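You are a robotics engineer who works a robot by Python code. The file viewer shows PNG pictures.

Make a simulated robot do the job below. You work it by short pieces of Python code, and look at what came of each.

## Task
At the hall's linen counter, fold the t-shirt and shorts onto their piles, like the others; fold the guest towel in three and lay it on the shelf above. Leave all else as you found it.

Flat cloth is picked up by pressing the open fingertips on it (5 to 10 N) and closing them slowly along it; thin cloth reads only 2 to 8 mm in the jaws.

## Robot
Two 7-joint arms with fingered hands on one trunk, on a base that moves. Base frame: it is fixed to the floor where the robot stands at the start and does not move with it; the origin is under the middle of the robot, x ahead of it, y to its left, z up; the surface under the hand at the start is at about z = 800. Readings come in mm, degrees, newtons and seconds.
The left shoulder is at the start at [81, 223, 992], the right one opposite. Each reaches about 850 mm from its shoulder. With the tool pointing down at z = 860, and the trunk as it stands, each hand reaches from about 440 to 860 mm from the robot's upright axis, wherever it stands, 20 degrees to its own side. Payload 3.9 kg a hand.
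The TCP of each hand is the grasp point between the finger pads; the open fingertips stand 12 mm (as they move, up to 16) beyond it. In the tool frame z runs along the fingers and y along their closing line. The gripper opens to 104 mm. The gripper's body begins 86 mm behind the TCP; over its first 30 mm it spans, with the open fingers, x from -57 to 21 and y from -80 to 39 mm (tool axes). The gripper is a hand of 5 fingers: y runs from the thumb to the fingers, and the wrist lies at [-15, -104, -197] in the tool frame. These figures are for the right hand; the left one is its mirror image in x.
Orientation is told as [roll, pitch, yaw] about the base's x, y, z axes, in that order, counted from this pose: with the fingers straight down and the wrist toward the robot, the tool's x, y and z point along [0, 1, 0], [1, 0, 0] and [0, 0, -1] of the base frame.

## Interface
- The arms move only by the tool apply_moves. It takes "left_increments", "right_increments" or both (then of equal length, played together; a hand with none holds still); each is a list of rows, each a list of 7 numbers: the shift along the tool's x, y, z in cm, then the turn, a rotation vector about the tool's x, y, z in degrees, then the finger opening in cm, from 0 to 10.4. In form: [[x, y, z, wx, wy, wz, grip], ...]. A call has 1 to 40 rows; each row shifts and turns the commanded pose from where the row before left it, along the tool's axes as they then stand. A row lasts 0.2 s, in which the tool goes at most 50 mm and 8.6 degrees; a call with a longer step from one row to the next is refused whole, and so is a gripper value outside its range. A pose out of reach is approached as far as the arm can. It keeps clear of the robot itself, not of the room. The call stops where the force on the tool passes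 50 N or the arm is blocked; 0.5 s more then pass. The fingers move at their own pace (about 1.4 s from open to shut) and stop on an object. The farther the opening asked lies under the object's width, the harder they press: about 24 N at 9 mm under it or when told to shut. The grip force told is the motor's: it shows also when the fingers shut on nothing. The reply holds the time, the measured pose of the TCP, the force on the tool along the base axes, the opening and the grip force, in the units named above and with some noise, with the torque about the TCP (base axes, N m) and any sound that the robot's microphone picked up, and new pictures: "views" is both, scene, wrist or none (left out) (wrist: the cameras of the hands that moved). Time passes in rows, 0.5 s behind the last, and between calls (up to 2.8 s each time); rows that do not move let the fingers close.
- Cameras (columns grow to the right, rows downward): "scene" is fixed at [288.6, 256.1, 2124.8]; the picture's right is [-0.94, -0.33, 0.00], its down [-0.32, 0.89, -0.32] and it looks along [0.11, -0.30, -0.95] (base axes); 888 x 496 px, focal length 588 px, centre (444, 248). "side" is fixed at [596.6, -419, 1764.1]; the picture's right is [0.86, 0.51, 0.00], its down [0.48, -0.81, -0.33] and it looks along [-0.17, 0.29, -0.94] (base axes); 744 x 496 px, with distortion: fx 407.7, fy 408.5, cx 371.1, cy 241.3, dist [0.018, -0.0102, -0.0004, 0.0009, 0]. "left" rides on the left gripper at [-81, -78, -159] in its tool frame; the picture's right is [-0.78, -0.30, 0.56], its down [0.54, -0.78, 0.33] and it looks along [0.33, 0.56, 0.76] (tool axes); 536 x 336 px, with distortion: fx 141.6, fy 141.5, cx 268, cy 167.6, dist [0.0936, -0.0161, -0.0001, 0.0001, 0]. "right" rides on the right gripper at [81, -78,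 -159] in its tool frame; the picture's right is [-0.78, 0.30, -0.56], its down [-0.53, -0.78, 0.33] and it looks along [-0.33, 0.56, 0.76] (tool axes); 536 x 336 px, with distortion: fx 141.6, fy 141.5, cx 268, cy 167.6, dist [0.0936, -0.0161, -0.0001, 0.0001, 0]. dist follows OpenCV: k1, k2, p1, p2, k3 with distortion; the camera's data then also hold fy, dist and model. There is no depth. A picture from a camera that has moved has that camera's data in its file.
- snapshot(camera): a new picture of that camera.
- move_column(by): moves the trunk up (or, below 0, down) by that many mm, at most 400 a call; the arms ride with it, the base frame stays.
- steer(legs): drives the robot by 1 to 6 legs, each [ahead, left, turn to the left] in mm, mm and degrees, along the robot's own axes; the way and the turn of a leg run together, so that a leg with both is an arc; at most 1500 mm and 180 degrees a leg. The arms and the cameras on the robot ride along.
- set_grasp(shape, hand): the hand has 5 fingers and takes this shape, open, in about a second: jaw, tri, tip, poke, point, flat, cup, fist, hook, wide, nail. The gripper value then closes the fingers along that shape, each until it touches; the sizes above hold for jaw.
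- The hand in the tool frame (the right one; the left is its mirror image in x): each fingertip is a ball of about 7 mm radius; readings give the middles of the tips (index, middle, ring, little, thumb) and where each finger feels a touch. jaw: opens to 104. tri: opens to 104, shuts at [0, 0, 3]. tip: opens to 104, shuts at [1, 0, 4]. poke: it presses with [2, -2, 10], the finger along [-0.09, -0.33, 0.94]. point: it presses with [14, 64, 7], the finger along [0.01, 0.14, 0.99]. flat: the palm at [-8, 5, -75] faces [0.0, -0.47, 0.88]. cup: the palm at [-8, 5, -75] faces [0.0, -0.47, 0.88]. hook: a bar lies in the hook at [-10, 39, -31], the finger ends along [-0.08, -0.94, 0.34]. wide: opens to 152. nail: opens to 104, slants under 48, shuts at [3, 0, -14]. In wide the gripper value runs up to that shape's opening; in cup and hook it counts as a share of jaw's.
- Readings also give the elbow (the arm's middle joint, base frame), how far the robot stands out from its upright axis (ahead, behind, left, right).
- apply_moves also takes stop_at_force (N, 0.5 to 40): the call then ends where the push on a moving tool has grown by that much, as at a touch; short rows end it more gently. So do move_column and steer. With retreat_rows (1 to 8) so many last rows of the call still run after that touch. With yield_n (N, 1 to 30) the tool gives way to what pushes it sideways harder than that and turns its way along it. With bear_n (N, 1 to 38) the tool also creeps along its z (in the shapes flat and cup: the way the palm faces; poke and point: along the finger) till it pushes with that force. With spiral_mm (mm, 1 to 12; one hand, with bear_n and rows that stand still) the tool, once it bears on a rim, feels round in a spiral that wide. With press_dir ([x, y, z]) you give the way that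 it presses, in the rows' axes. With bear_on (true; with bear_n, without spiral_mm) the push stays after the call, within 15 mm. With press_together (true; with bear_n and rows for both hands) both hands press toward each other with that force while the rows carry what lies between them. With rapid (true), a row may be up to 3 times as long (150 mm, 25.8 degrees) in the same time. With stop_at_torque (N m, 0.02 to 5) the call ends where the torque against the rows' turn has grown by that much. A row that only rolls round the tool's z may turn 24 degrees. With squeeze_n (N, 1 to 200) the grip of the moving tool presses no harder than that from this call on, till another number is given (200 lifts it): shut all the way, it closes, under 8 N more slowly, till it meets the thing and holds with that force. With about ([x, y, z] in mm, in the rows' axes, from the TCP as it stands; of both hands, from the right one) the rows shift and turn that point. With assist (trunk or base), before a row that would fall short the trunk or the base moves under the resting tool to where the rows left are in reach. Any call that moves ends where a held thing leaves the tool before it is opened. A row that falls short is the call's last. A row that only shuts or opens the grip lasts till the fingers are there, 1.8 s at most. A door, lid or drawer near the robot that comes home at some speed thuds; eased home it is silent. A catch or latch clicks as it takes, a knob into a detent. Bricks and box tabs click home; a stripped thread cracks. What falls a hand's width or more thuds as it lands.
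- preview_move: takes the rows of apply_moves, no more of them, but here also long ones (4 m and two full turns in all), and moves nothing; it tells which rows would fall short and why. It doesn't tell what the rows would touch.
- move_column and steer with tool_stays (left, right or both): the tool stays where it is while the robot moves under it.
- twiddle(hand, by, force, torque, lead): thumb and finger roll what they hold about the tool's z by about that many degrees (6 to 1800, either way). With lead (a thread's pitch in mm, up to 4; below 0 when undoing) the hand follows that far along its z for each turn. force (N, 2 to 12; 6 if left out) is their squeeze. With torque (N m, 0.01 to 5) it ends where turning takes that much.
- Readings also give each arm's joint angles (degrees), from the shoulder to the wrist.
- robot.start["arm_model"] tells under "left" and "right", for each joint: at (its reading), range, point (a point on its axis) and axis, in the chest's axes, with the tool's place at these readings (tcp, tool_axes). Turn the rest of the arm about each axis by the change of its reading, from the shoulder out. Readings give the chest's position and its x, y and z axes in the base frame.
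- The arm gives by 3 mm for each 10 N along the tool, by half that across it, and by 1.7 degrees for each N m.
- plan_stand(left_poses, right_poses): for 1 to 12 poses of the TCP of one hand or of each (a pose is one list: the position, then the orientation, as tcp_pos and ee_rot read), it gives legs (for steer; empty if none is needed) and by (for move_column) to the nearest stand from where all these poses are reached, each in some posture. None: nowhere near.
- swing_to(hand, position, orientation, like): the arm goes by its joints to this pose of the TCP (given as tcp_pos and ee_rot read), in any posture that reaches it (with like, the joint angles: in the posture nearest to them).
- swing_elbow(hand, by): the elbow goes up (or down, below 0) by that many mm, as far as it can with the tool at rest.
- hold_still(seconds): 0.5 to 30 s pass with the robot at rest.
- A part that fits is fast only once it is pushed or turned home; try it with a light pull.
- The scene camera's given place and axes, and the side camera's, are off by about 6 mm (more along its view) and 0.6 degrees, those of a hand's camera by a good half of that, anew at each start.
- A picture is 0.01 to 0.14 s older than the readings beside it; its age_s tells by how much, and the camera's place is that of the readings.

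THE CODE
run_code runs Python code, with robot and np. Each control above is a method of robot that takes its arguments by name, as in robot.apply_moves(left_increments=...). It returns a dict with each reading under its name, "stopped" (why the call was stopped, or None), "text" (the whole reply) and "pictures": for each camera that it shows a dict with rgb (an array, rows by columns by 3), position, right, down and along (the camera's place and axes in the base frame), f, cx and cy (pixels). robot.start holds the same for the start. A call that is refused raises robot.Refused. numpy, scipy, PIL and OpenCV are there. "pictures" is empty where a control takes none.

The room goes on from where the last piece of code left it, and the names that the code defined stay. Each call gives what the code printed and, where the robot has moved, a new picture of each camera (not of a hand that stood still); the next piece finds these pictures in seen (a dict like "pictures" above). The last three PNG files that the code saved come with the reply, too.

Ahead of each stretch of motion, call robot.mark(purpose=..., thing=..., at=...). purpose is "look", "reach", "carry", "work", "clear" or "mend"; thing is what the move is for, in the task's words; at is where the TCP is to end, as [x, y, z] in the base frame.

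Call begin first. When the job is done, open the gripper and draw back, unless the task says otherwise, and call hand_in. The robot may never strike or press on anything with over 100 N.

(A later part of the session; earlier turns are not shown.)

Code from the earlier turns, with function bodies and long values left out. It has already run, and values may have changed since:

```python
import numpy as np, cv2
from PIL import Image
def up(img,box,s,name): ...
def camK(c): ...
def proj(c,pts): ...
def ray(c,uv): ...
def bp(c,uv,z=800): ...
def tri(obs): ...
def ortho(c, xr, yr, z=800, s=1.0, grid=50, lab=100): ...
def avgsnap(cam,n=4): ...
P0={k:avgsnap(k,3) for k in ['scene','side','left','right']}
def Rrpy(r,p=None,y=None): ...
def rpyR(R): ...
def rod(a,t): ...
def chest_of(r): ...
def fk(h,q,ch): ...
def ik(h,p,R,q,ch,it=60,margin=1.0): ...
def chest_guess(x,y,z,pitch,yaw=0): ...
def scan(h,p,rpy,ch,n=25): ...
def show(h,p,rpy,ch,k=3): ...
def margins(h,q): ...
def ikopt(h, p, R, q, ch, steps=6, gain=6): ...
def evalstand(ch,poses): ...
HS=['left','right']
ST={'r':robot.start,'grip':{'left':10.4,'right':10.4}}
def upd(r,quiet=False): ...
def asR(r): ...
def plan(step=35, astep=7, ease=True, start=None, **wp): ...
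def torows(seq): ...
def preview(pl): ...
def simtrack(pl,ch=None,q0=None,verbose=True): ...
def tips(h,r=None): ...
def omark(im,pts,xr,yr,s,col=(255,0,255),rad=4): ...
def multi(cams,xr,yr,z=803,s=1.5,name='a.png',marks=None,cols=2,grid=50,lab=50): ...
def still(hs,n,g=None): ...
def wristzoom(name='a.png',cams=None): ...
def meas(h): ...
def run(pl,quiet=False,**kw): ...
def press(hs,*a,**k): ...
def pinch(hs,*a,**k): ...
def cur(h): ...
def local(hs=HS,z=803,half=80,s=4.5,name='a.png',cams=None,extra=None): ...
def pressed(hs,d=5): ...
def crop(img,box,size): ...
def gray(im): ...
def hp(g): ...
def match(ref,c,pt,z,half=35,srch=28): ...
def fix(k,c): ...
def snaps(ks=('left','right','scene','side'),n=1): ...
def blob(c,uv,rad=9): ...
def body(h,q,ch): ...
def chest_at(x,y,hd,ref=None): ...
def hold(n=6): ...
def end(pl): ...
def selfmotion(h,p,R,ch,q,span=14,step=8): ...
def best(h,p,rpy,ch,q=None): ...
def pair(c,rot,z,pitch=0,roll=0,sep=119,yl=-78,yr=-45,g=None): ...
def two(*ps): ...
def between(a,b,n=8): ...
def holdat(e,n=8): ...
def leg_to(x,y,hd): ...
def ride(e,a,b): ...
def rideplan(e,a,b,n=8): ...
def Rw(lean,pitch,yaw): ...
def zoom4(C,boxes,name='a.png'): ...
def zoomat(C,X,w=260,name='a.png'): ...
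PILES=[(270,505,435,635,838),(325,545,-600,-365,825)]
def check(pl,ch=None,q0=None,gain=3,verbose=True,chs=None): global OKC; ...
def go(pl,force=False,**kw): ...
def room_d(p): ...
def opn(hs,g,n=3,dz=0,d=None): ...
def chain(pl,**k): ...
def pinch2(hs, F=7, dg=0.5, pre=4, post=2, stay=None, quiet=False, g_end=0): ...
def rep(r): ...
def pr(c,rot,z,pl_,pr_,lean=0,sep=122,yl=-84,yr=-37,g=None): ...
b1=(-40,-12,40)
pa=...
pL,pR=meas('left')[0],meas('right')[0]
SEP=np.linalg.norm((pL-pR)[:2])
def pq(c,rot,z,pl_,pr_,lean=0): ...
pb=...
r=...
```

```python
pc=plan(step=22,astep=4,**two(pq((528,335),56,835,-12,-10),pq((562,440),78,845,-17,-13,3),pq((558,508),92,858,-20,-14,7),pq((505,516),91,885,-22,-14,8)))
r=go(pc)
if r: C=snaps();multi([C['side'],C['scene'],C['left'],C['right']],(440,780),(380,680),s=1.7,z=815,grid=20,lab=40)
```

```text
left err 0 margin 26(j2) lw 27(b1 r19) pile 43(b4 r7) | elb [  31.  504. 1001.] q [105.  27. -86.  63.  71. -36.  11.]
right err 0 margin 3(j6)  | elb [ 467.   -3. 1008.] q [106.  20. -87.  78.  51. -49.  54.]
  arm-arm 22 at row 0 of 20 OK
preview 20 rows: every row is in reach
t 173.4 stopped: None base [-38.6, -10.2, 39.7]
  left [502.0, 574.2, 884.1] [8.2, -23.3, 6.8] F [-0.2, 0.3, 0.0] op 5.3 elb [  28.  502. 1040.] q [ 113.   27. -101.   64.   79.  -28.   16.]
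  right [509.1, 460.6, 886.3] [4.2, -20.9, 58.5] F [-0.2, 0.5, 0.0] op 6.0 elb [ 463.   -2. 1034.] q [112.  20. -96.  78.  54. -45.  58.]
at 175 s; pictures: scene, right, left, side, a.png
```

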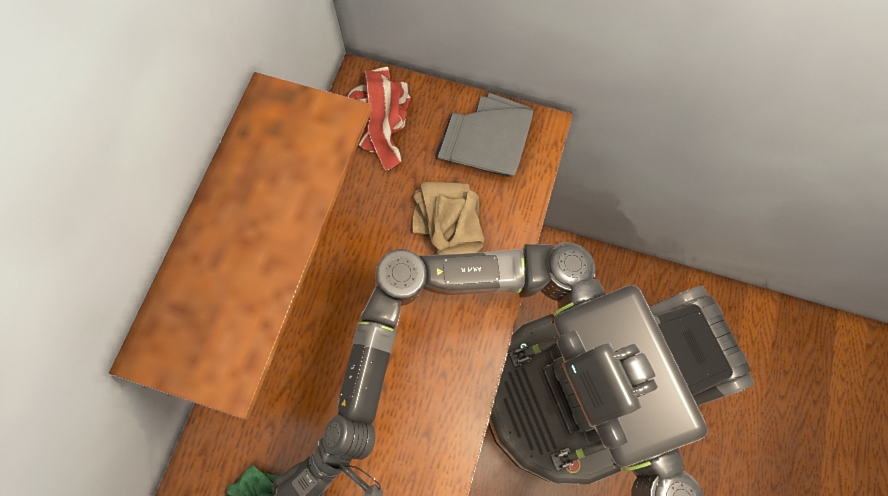

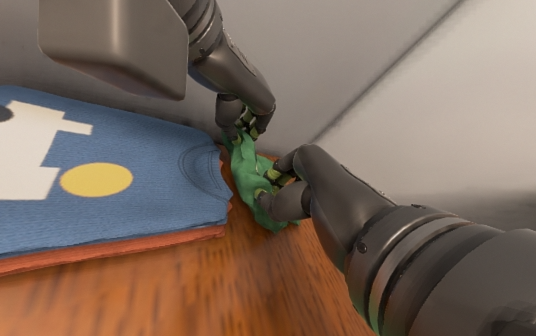

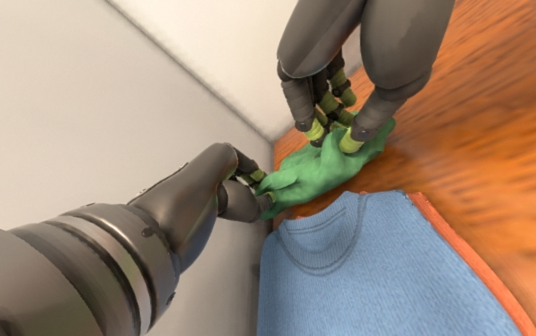

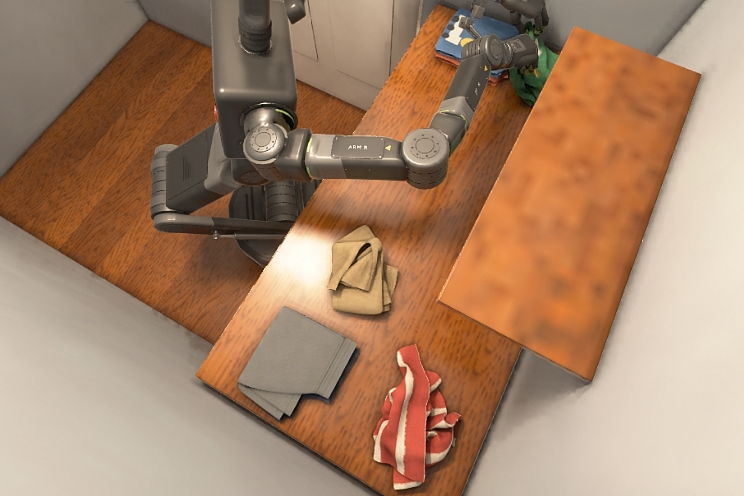

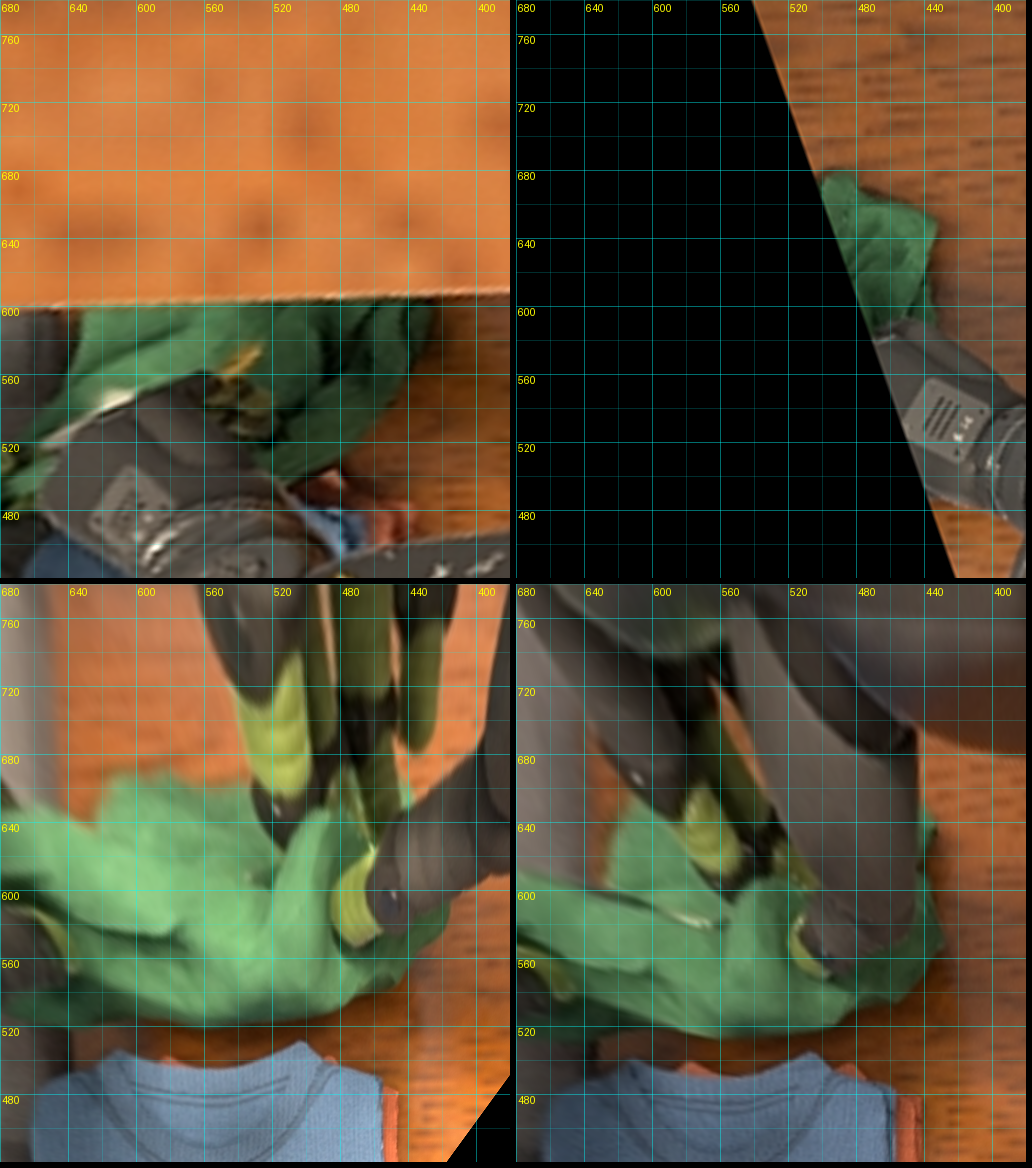

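```python
pc=plan(step=20,astep=4,**two(pq((465,519),91,915,-20,-13,8),pq((390,520),90,905,-12,-9,8),pq((335,518),90,875,-5,-4,8),pq((308,517),90,862,-2,-2,8)))
r=go(pc)
if r: C=snaps(('side','left','right'));multi([C['side'],C['left'],C['right']],(240,560),(400,680),s=1.8,z=848,grid=20,lab=40,cols=3)
```

```text
left err 0 margin 48(j3) lw 13(b16 r12) | elb [-107.  541. 1018.] q [110.  52. -88.  94.  78. -58.  13.]
right err 0 margin 28(j2)  | elb [ 423.   71. 1032.] q [111.   5. -89.  91.  54. -71.  75.]
  arm-arm 19 at row 10 of 13 OK
preview 13 rows: every row is in reach
t 181.1 stopped: None base [-38.6, -10.2, 39.7]
  left [306.8, 576.0, 863.0] [8.2, -3.3, 8.7] F [2.4, -0.6, 2.9] op 4.5 elb [-110.  531. 1066.] q [ 123.   51. -107.   94.   84.  -50.   14.]
  right [309.4, 457.6, 862.4] [3.8, -9.2, 58.6] F [2.4, 0.1, 3.2] op 6.1 elb [ 419.   66. 1057.] q [115.   5. -95.  91.  57. -67.  78.]
at 181 s; pictures: scene, right, left, side, a.png
```

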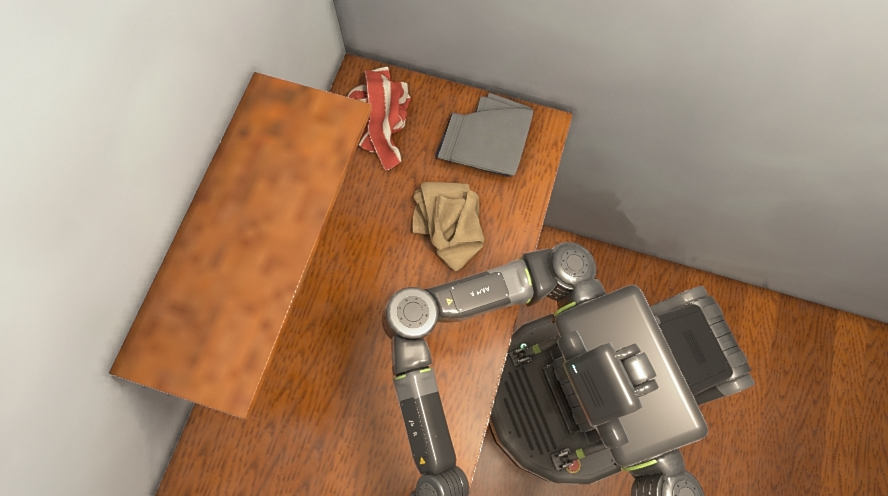

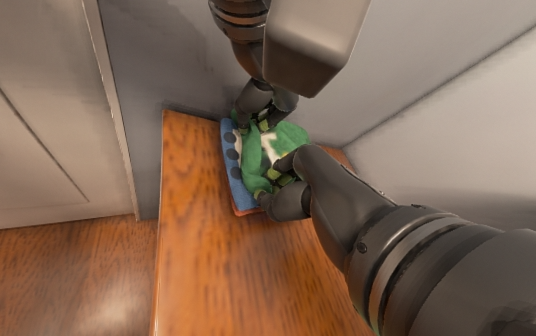

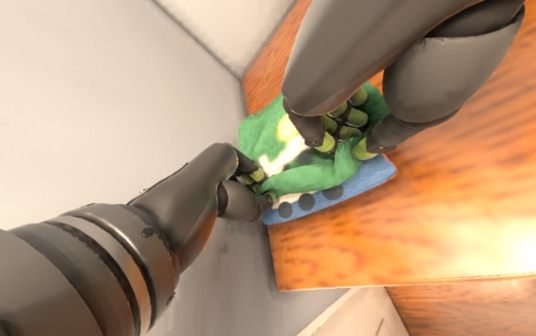

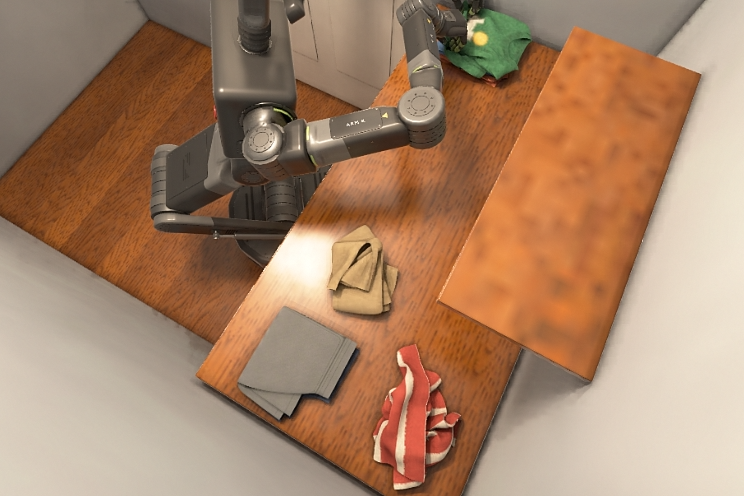

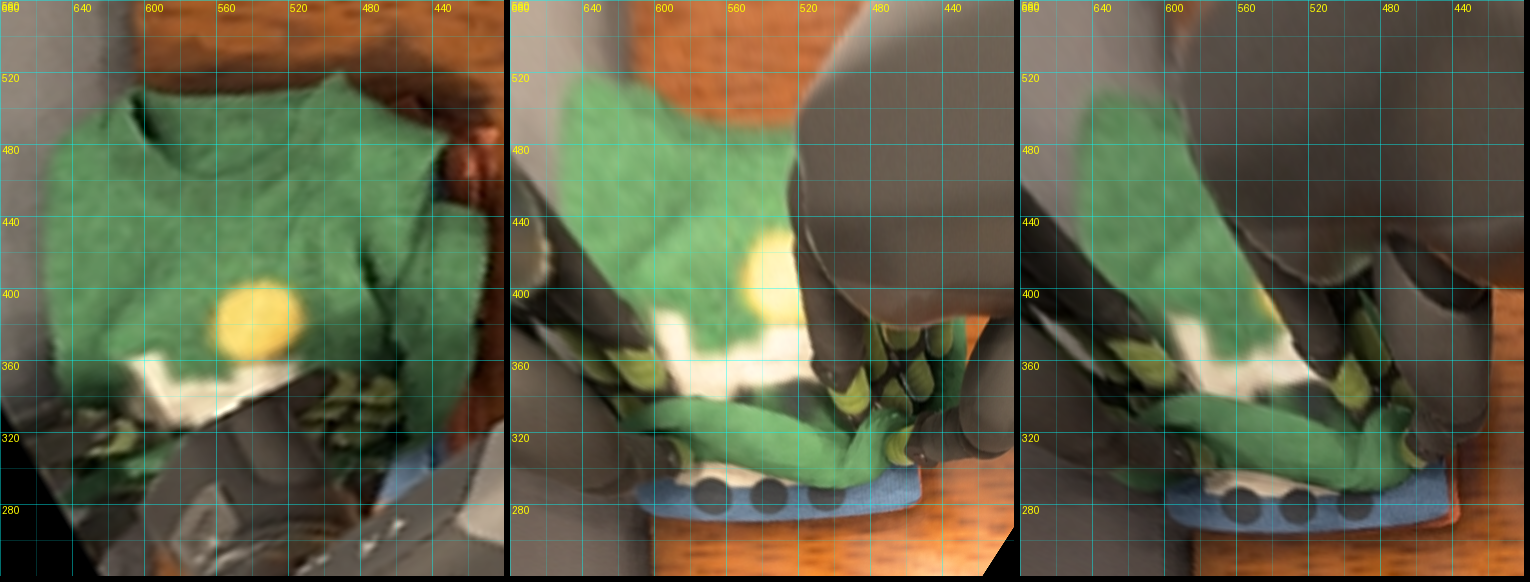

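```python
robot.mark(purpose='clear',thing='folded t-shirt',at=[270,560,930])
p0=plan(step=12,**two(pq((301,517),90,867,-2,-2,8)))
e=end(p0)
for h in HS:
    p,R=e[h];p2=p-R[:,1]*np.array([1,1,0])*11;p0[h]=p0[h]+[(p2,R,3.0)]*3
p1=plan(start=end(p0),step=16,left=[((268,570,868),Rw(8,0,9)),((258,566,890),Rw(8,-4,9)),((270,550,935),Rw(6,-8,9))],right=[((280,432,868),Rw(8,0,59)),((272,424,890),Rw(8,-4,59)),((300,385,935),Rw(4,-8,55))])
pl={h:p0[h]+[(a,b,3.0) for a,b,c in p1[h][1:]] for h in HS}
r=go(pl)
if r: C=snaps(('side','left','right'));multi([C['side'],C['left'],C['right']],(240,560),(400,680),s=1.8,z=852,grid=20,lab=40,cols=3)
```

```text
left err 0 margin 40(j4) lw 14(b16 r6) | elb [-153.  538. 1032.] q [115.  59. -82. 104.  82. -62.  15.]
right err 0 margin 27(j2)  | elb [ 432.   25. 1106.] q [124.  12. -90. 106.  62. -79.  85.]
  arm-arm 20 at row 0 of 14 OK
preview 14 rows: every row is in reach
t 184.4 stopped: None base [-38.6, -10.2, 39.7]
  left [267.5, 549.7, 934.6] [6.1, -8.8, 8.3] F [0.5, 0.4, 0.5] op 31.4 elb [-164.  526. 1072.] q [ 130.   59. -102.  104.   88.  -54.   16.]
  right [299.6, 383.5, 934.4] [2.6, -10.7, 54.8] F [0.4, 1.2, -0.7] op 31.4 elb [ 433.   24. 1102.] q [124.  13. -89. 107.  63. -79.  84.]
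at 184 s; pictures: scene, right, left, side, a.png
```

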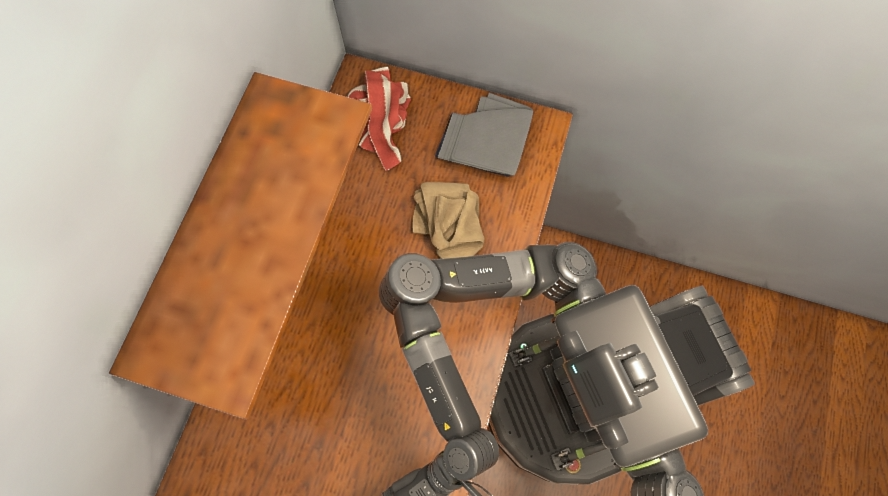

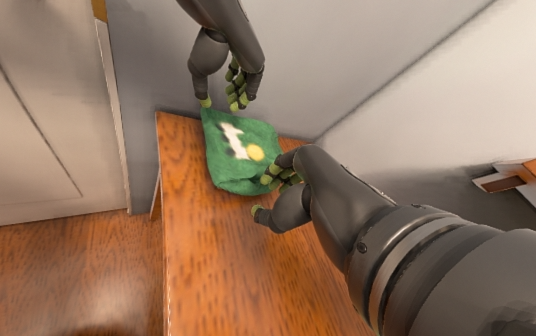

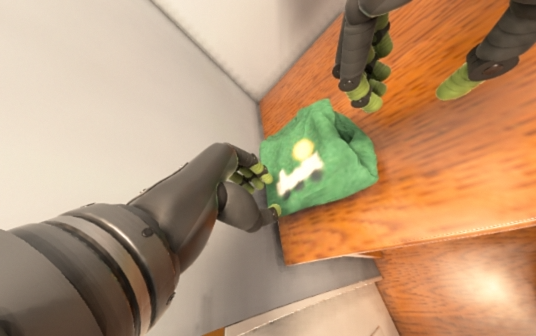

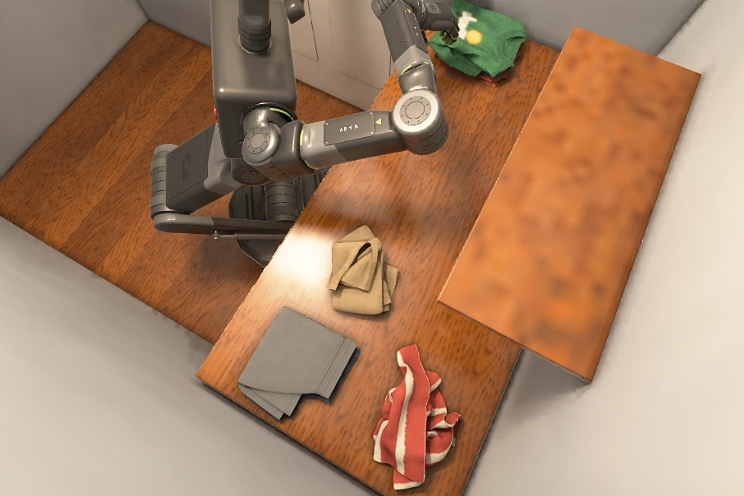

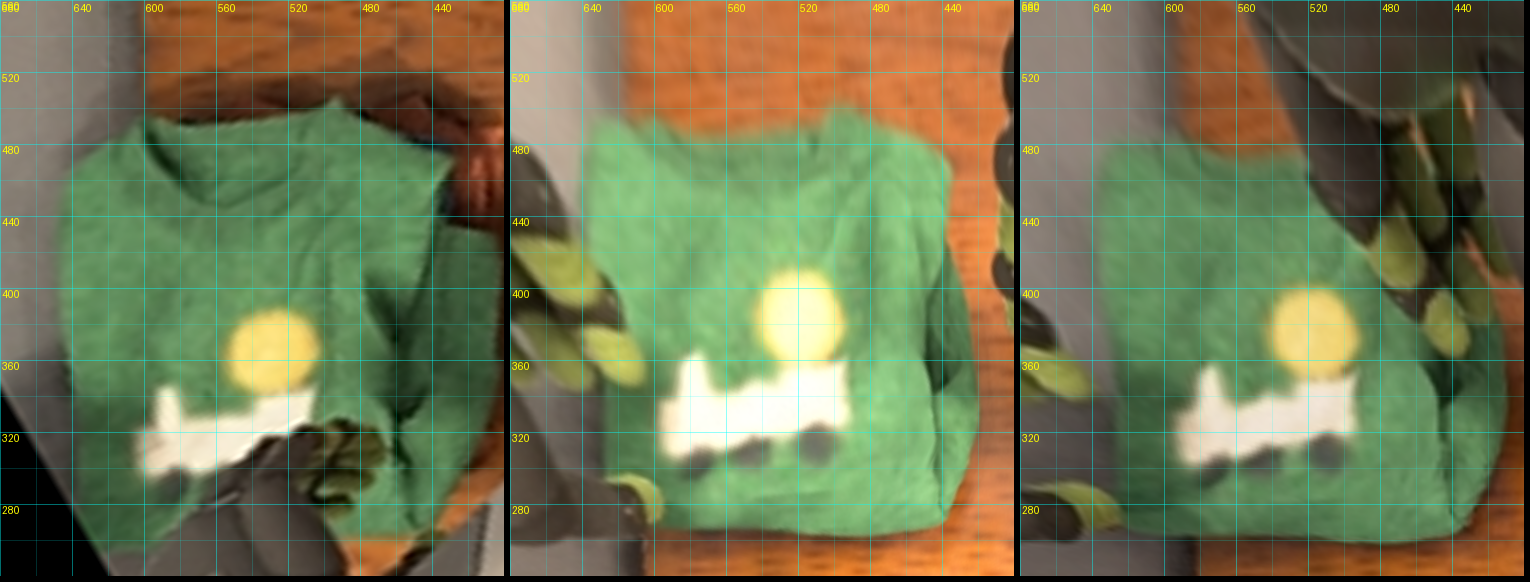

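```python
C=snaps(('side','left','right'),n=2)
out=Image.new('RGB',(1590,480))
out.paste(crop(C['side']['rgb'],(420,0,535,104),(530,480)),(0,0))
out.paste(crop(C['left']['rgb'],(250,90,395,221),(530,480)),(530,0))
out.paste(crop(C['right']['rgb'],(185,95,305,204),(530,480)),(1060,0));out.save('a.png')
```

```text
at 184 s; pictures: a.png
```

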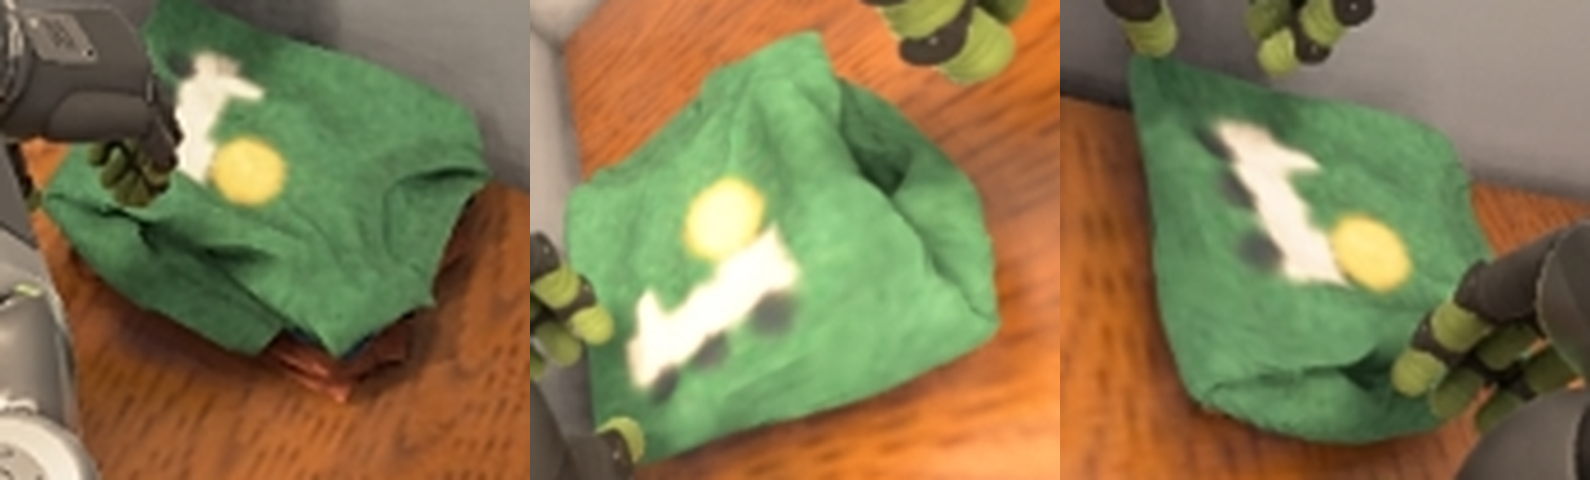

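```python
def attip(tip,pitch,yaw,yt=37):
    R=Rrpy(0,pitch,yaw);return np.array(tip)-R@np.array([0,yt,4]),R
robot.mark(purpose='work',thing='t-shirt side edge',at=[375,412,842])
pl=plan(step=25,right=[(*attip((372,400,860),-6,82),6.0),(*attip((375,403,816),-4,88),6.0)])
r=go(pl,quiet=True)
pl=plan(step=8,astep=5,right=[attip((375,420,818),-5,90),attip((375,429,832),-14,90),attip((375,443,849),-24,90),attip((375,456,854),-27,90)])
r=go(pl,stop_at_force=8)
pl=plan(step=22,right=[attip((375,440,862),-25,90),attip((360,380,920),-12,70)])
r=go(pl,quiet=True)
C=snaps(('side','left','right'),n=1)
out=Image.new('RGB',(1590,480))
out.paste(crop(C['side']['rgb'],(420,0,535,104),(530,480)),(0,0))
out.paste(crop(C['left']['rgb'],(250,90,395,221),(530,480)),(530,0))
out.paste(crop(C['right']['rgb'],(185,75,325,202),(530,480)),(1060,0));out.save('a.png')
```

```text
right err 0 margin 36(j4)  | elb [ 480.  -40. 1006.] q [106.  27. -91. 100.  72. -53.  31.]
  arm-arm 60 at row 0 of 8 OK
preview 8 rows: every row is in reach
right err 0 margin 42(j4) pile 41(b2 r3) | elb [480. -50. 953.] q [ 96.  29. -84. 101.  50. -36.  38.]
  arm-arm 122 at row 9 of 10 OK
preview 10 rows: every row is in reach
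t 189.8 stopped: None base [-38.6, -10.2, 39.7]
  left [267.7, 549.5, 934.3] [6.1, -8.8, 8.3] F [-0.3, -0.5, 0.4] op 31.4 elb [-163.  527. 1072.] q [ 130.   59. -102.  104.   88.  -54.   16.]
  right [374.5, 420.6, 840.0] [0.2, -27.0, 90.3] F [0.6, -1.0, 0.0] op 58.7 elb [484. -53. 973.] q [100.  29. -89. 101.  49. -32.  42.]
right err 0 margin 30(j4)  | elb [ 478.  -45. 1047.] q [113.  28. -83. 114.  60. -71.  62.]
  arm-arm 126 at row 0 of 8 OK
preview 8 rows: every row is in reach
at 192 s; pictures: scene, right, side, a.png
```

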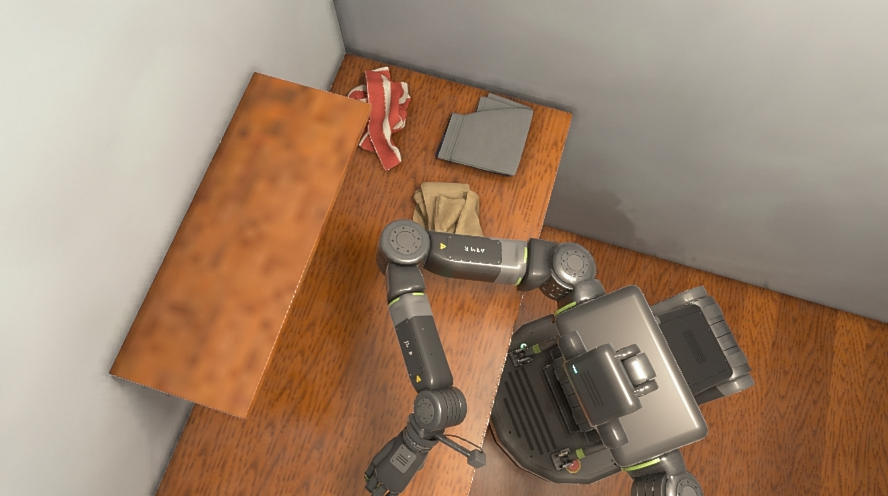

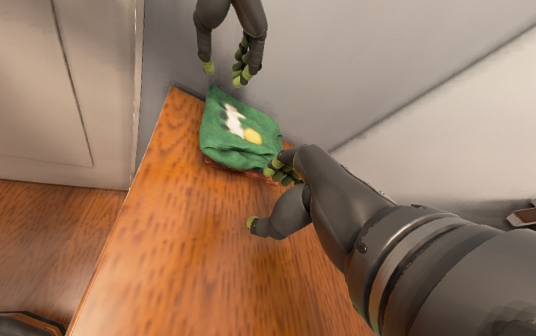

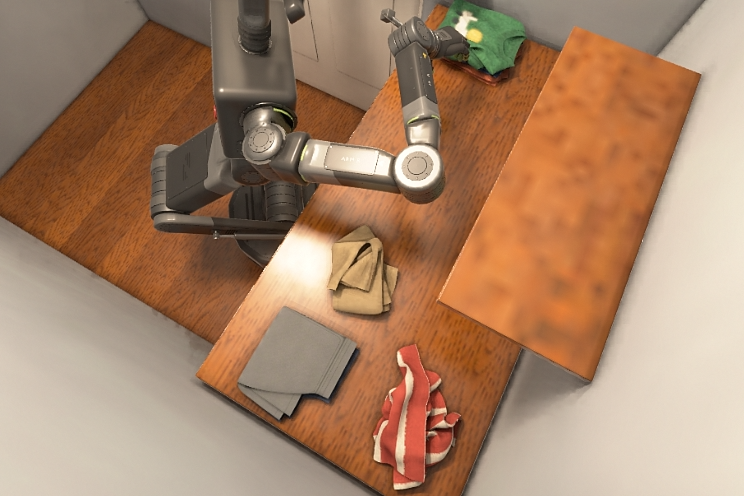

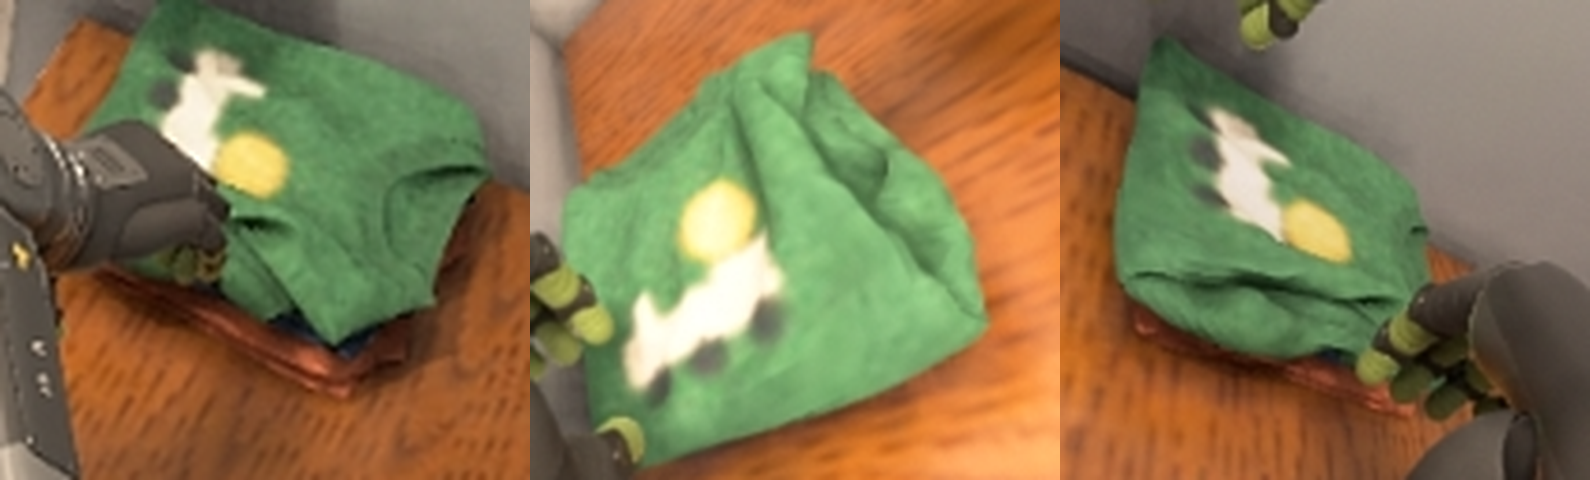

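```python
print(PILES)
C=snaps(['scene','side'],4)
from PIL import Image
Image.fromarray(C['side']['rgb'].astype(np.uint8)).resize((1488,992),Image.LANCZOS).save('b.png')
Image.fromarray(C['scene']['rgb'].astype(np.uint8)).resize((1332,744),Image.LANCZOS).save('c.png')
```

```text
[(270, 505, 435, 635, 838), (325, 545, -600, -365, 825)]
at 192 s; pictures: b.png, c.png
```

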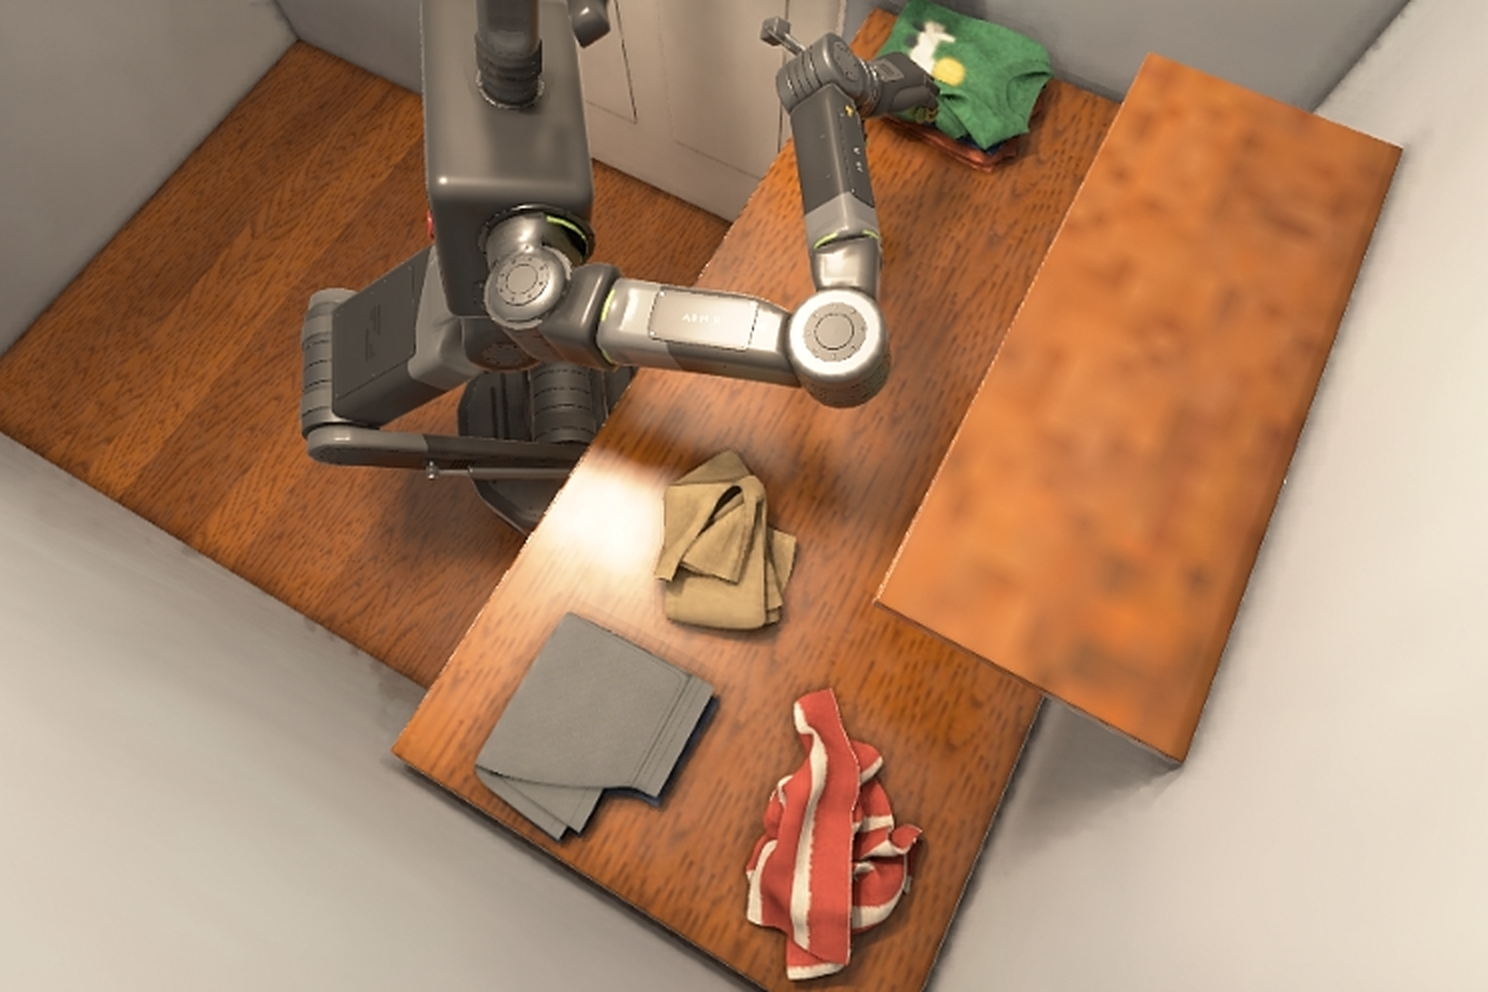

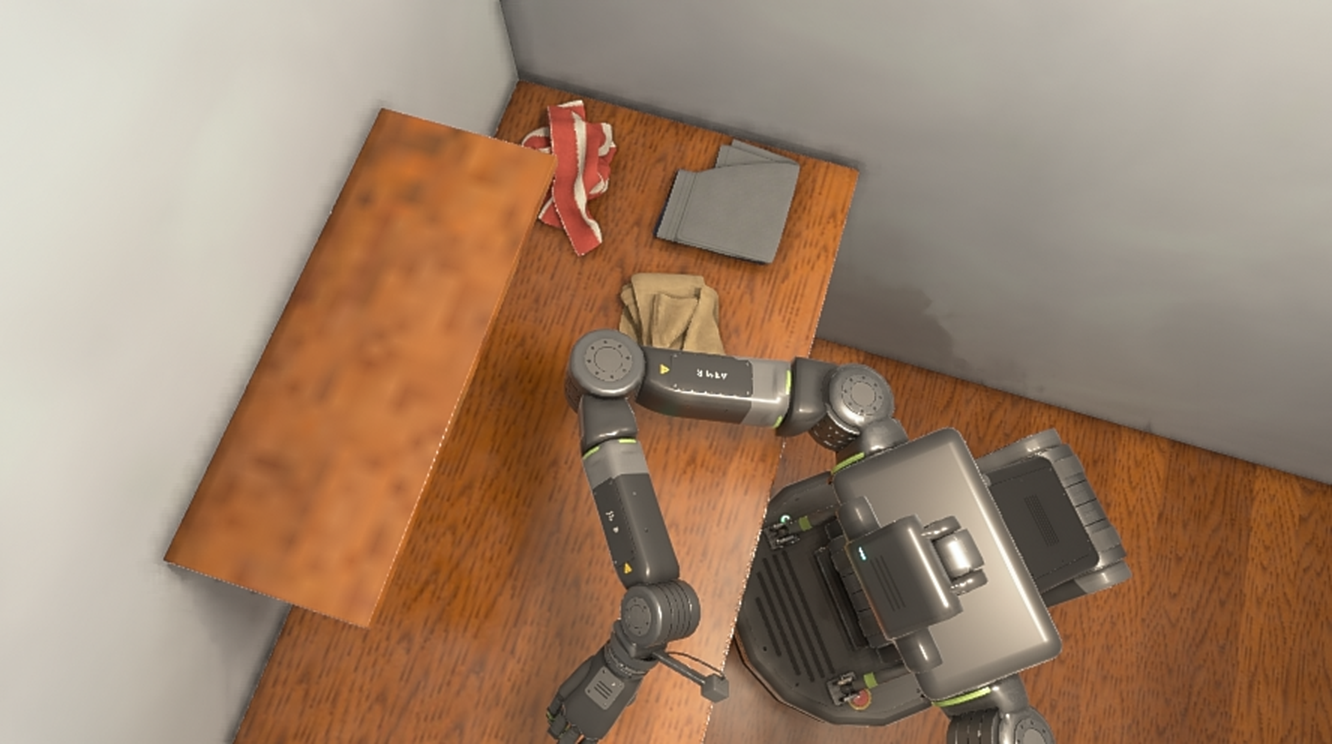

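```python
PILES[0]=(258,505,430,635,865)
C=snaps(['side'],10)
im=C['side']['rgb'].astype(np.float32)
import cv2
def enh(a,k=1.2):
    b=cv2.GaussianBlur(a,(0,0),6)
    return np.clip(a+k*(a-b),0,255)
a=cv2.resize(im[215:325,315:410],None,fx=8,fy=8,interpolation=cv2.INTER_CUBIC)
a=enh(a)
print(P0.keys())
s=P0['scene']['rgb'].astype(np.float32)
b=cv2.resize(s[172:265,402:495],None,fx=880/93,fy=880/93,interpolation=cv2.INTER_CUBIC)
b=enh(b)
b=b[:880]
Image.fromarray(np.hstack([a,b]).astype(np.uint8)).save('a.png')
```

```text
dict_keys(['scene', 'side', 'left', 'right'])
at 192 s; pictures: a.png
```

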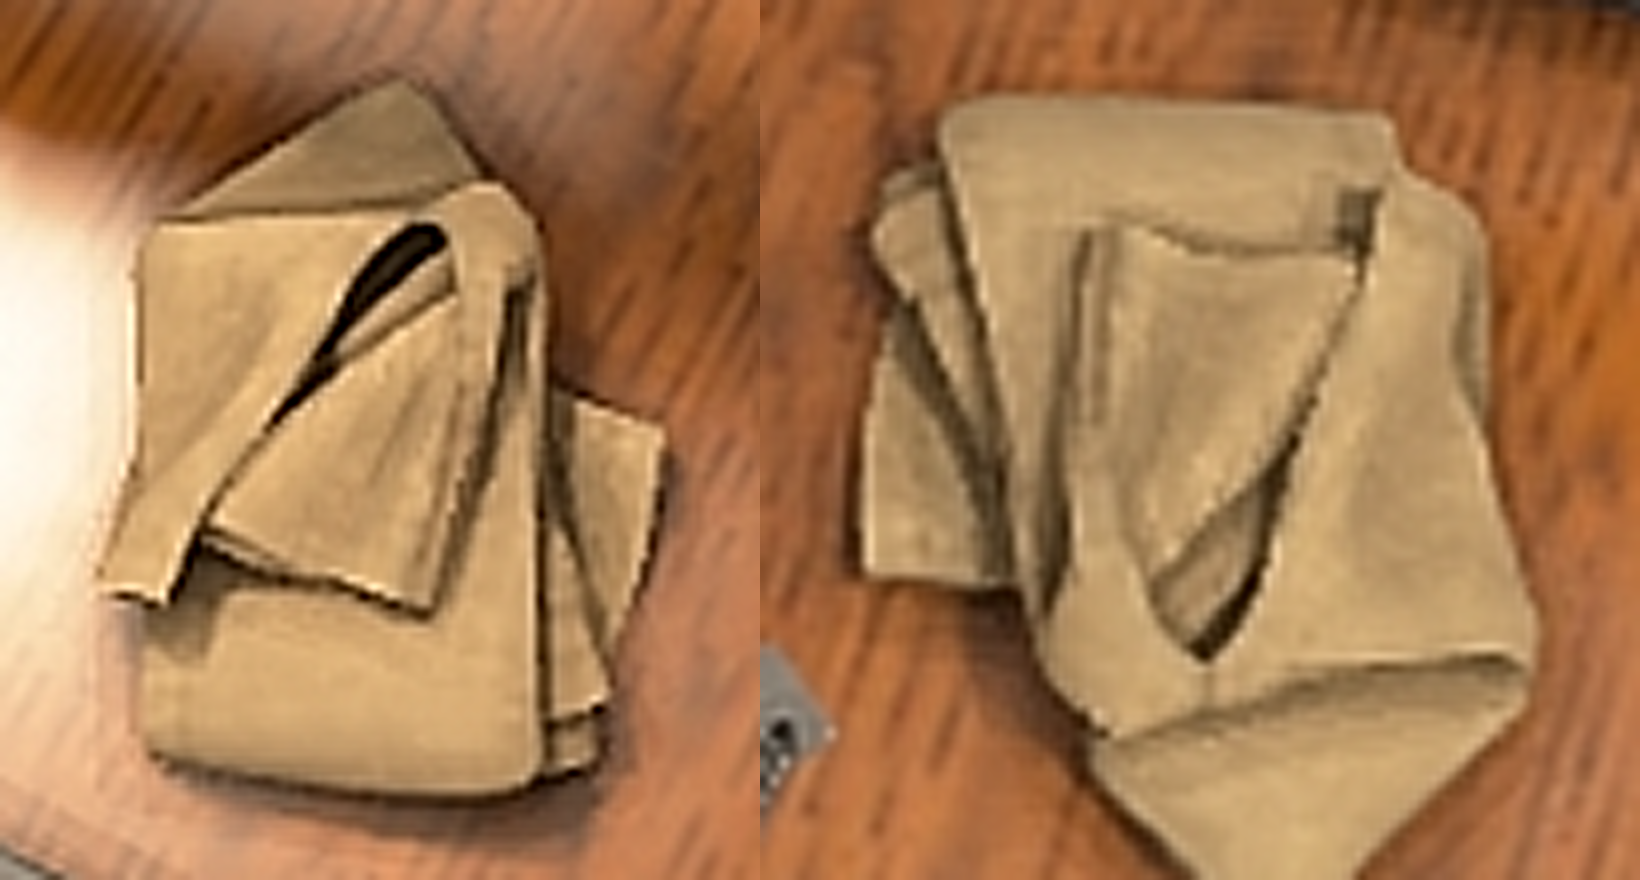

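```python
print({k:(np.round(P0[k]['position']),np.round(P0[k]['along'],2)) for k in P0})
C=snaps(['side','scene','right'],6)
P0f={k:P0[k] for k in P0}
multi([C['side'],fix('scene',P0['scene']),P0['right']],(310,590),(-360,-70),z=830,s=2.0,cols=3,grid=50,lab=50)
```

```text
{'scene': (array([ 289.,  256., 2125.]), array([ 0.11, -0.3 , -0.95])), 'side': (array([ 597., -419., 1764.]), array([-0.17,  0.29, -0.94])), 'left': (array([ 475.,  -20., 1128.]), array([ 0.55,  0.33, -0.76])), 'right': (array([ 262., -290., 1152.]), array([ 0.56, -0.33, -0.76]))}
at 192 s; pictures: a.png
```

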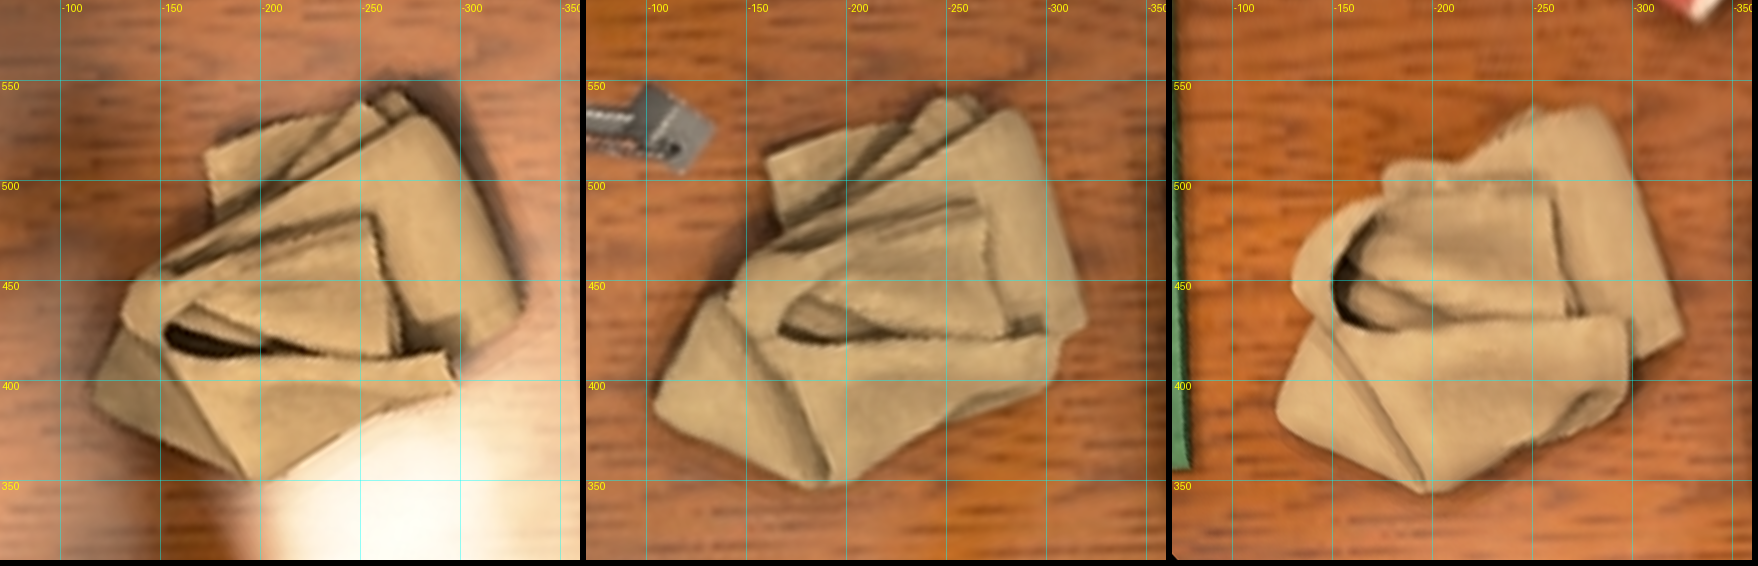

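```python
b0=ST['r']['robot x, y, heading']
e={h:meas(h) for h in HS}
for b1 in [(-139,0,-15),(-139,-20,-20),(-139,10,-22)]:
    print(b1)
    check(rideplan(e,b0,b1,12),chs=between(b0,b1,12),gain=0)
    rr=ride(e,b0,b1)
    print({h:(rr[h][0].round(),np.round(rpyR(rr[h][1]))) for h in HS}, leg_to(*b1))
```

```text
(-139, 0, -15)
left err 0 margin 39(j1) lw 10(b16 r2) | elb [ 229.  414. 1072.] q [ 131.   59. -102.  104.   88.  -54.   16.]
right err 0 margin 30(j4)  | elb [ 127. -443. 1057.] q [116.  28. -85. 114.  61. -69.  63.]
  arm-arm 130 at row 3 of 12 OK
{'left': (array([495.,  74., 934.]), array([  6.,  -9., -46.])), 'right': (array([ 372., -109.,  916.]), array([  0., -12.,  15.]))} [-99.6, 32.7, -54.7]
(-139, -20, -20)
left err 0 margin 39(j1) lw 14(b16 r1) | elb [ 264.  360. 1072.] q [ 131.   59. -102.  104.   88.  -54.   16.]
right err 0 margin 30(j4) rw 49(b16 r11) | elb [  88. -484. 1057.] q [116.  28. -85. 114.  61. -69.  63.]
  arm-arm 130 at row 2 of 12 OK
{'left': (array([499.,  -2., 934.]), array([  6.,  -9., -51.])), 'right': (array([ 360., -173.,  916.]), array([  0., -12.,  10.]))} [-105.3, 7.9, -59.7]
(-139, 10, -22)
left err 0 margin 39(j1) lw 8(b16 r2) | elb [ 277.  376. 1072.] q [ 131.   59. -102.  104.   88.  -54.   16.]
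right err 0 margin 30(j4)  | elb [  71. -462. 1057.] q [116.  28. -85. 114.  61. -69.  63.]
  arm-arm 130 at row 1 of 12 OK
{'left': (array([499.,   6., 934.]), array([  6.,  -9., -53.])), 'right': (array([ 354., -161.,  916.]), array([  0., -12.,   8.]))} [-100.9, 37.2, -61.7]
at 192 s; pictures: none, as the robot has not moved
```

```python
robot.mark(purpose="reach",thing="shorts",at=[360,-173,916])
r=upd(robot.steer(legs=[leg_to(-139,-20,-20)]))
print(ST['r']['robot x, y, heading'])
C=snaps(['left','right','side','scene'],6)
multi([C['side'],C['scene'],C['left'],C['right']],(320,570),(-350,-80),z=835,s=2.6,cols=2,grid=50,lab=50)
```

```text
t 194.8 stopped: None base [-133.7, -17.5, -19.9]
  left [500.6, -2.8, 935.1] [6.1, -8.8, -51.5] F [-0.2, 0.0, 0.1] op 31.4 elb [ 263.  360. 1077.] q [ 130.   59. -102.  104.   88.  -54.   16.]
  right [363.2, -174.8, 916.9] [0.2, -12.1, 10.1] F [0.1, 0.3, -0.7] op 58.6 elb [  91. -486. 1058.] q [116.  28. -85. 114.  61. -69.  63.]
[-133.7, -17.5, -19.9]
at 195 s; pictures: scene, right, left, side, a.png
```

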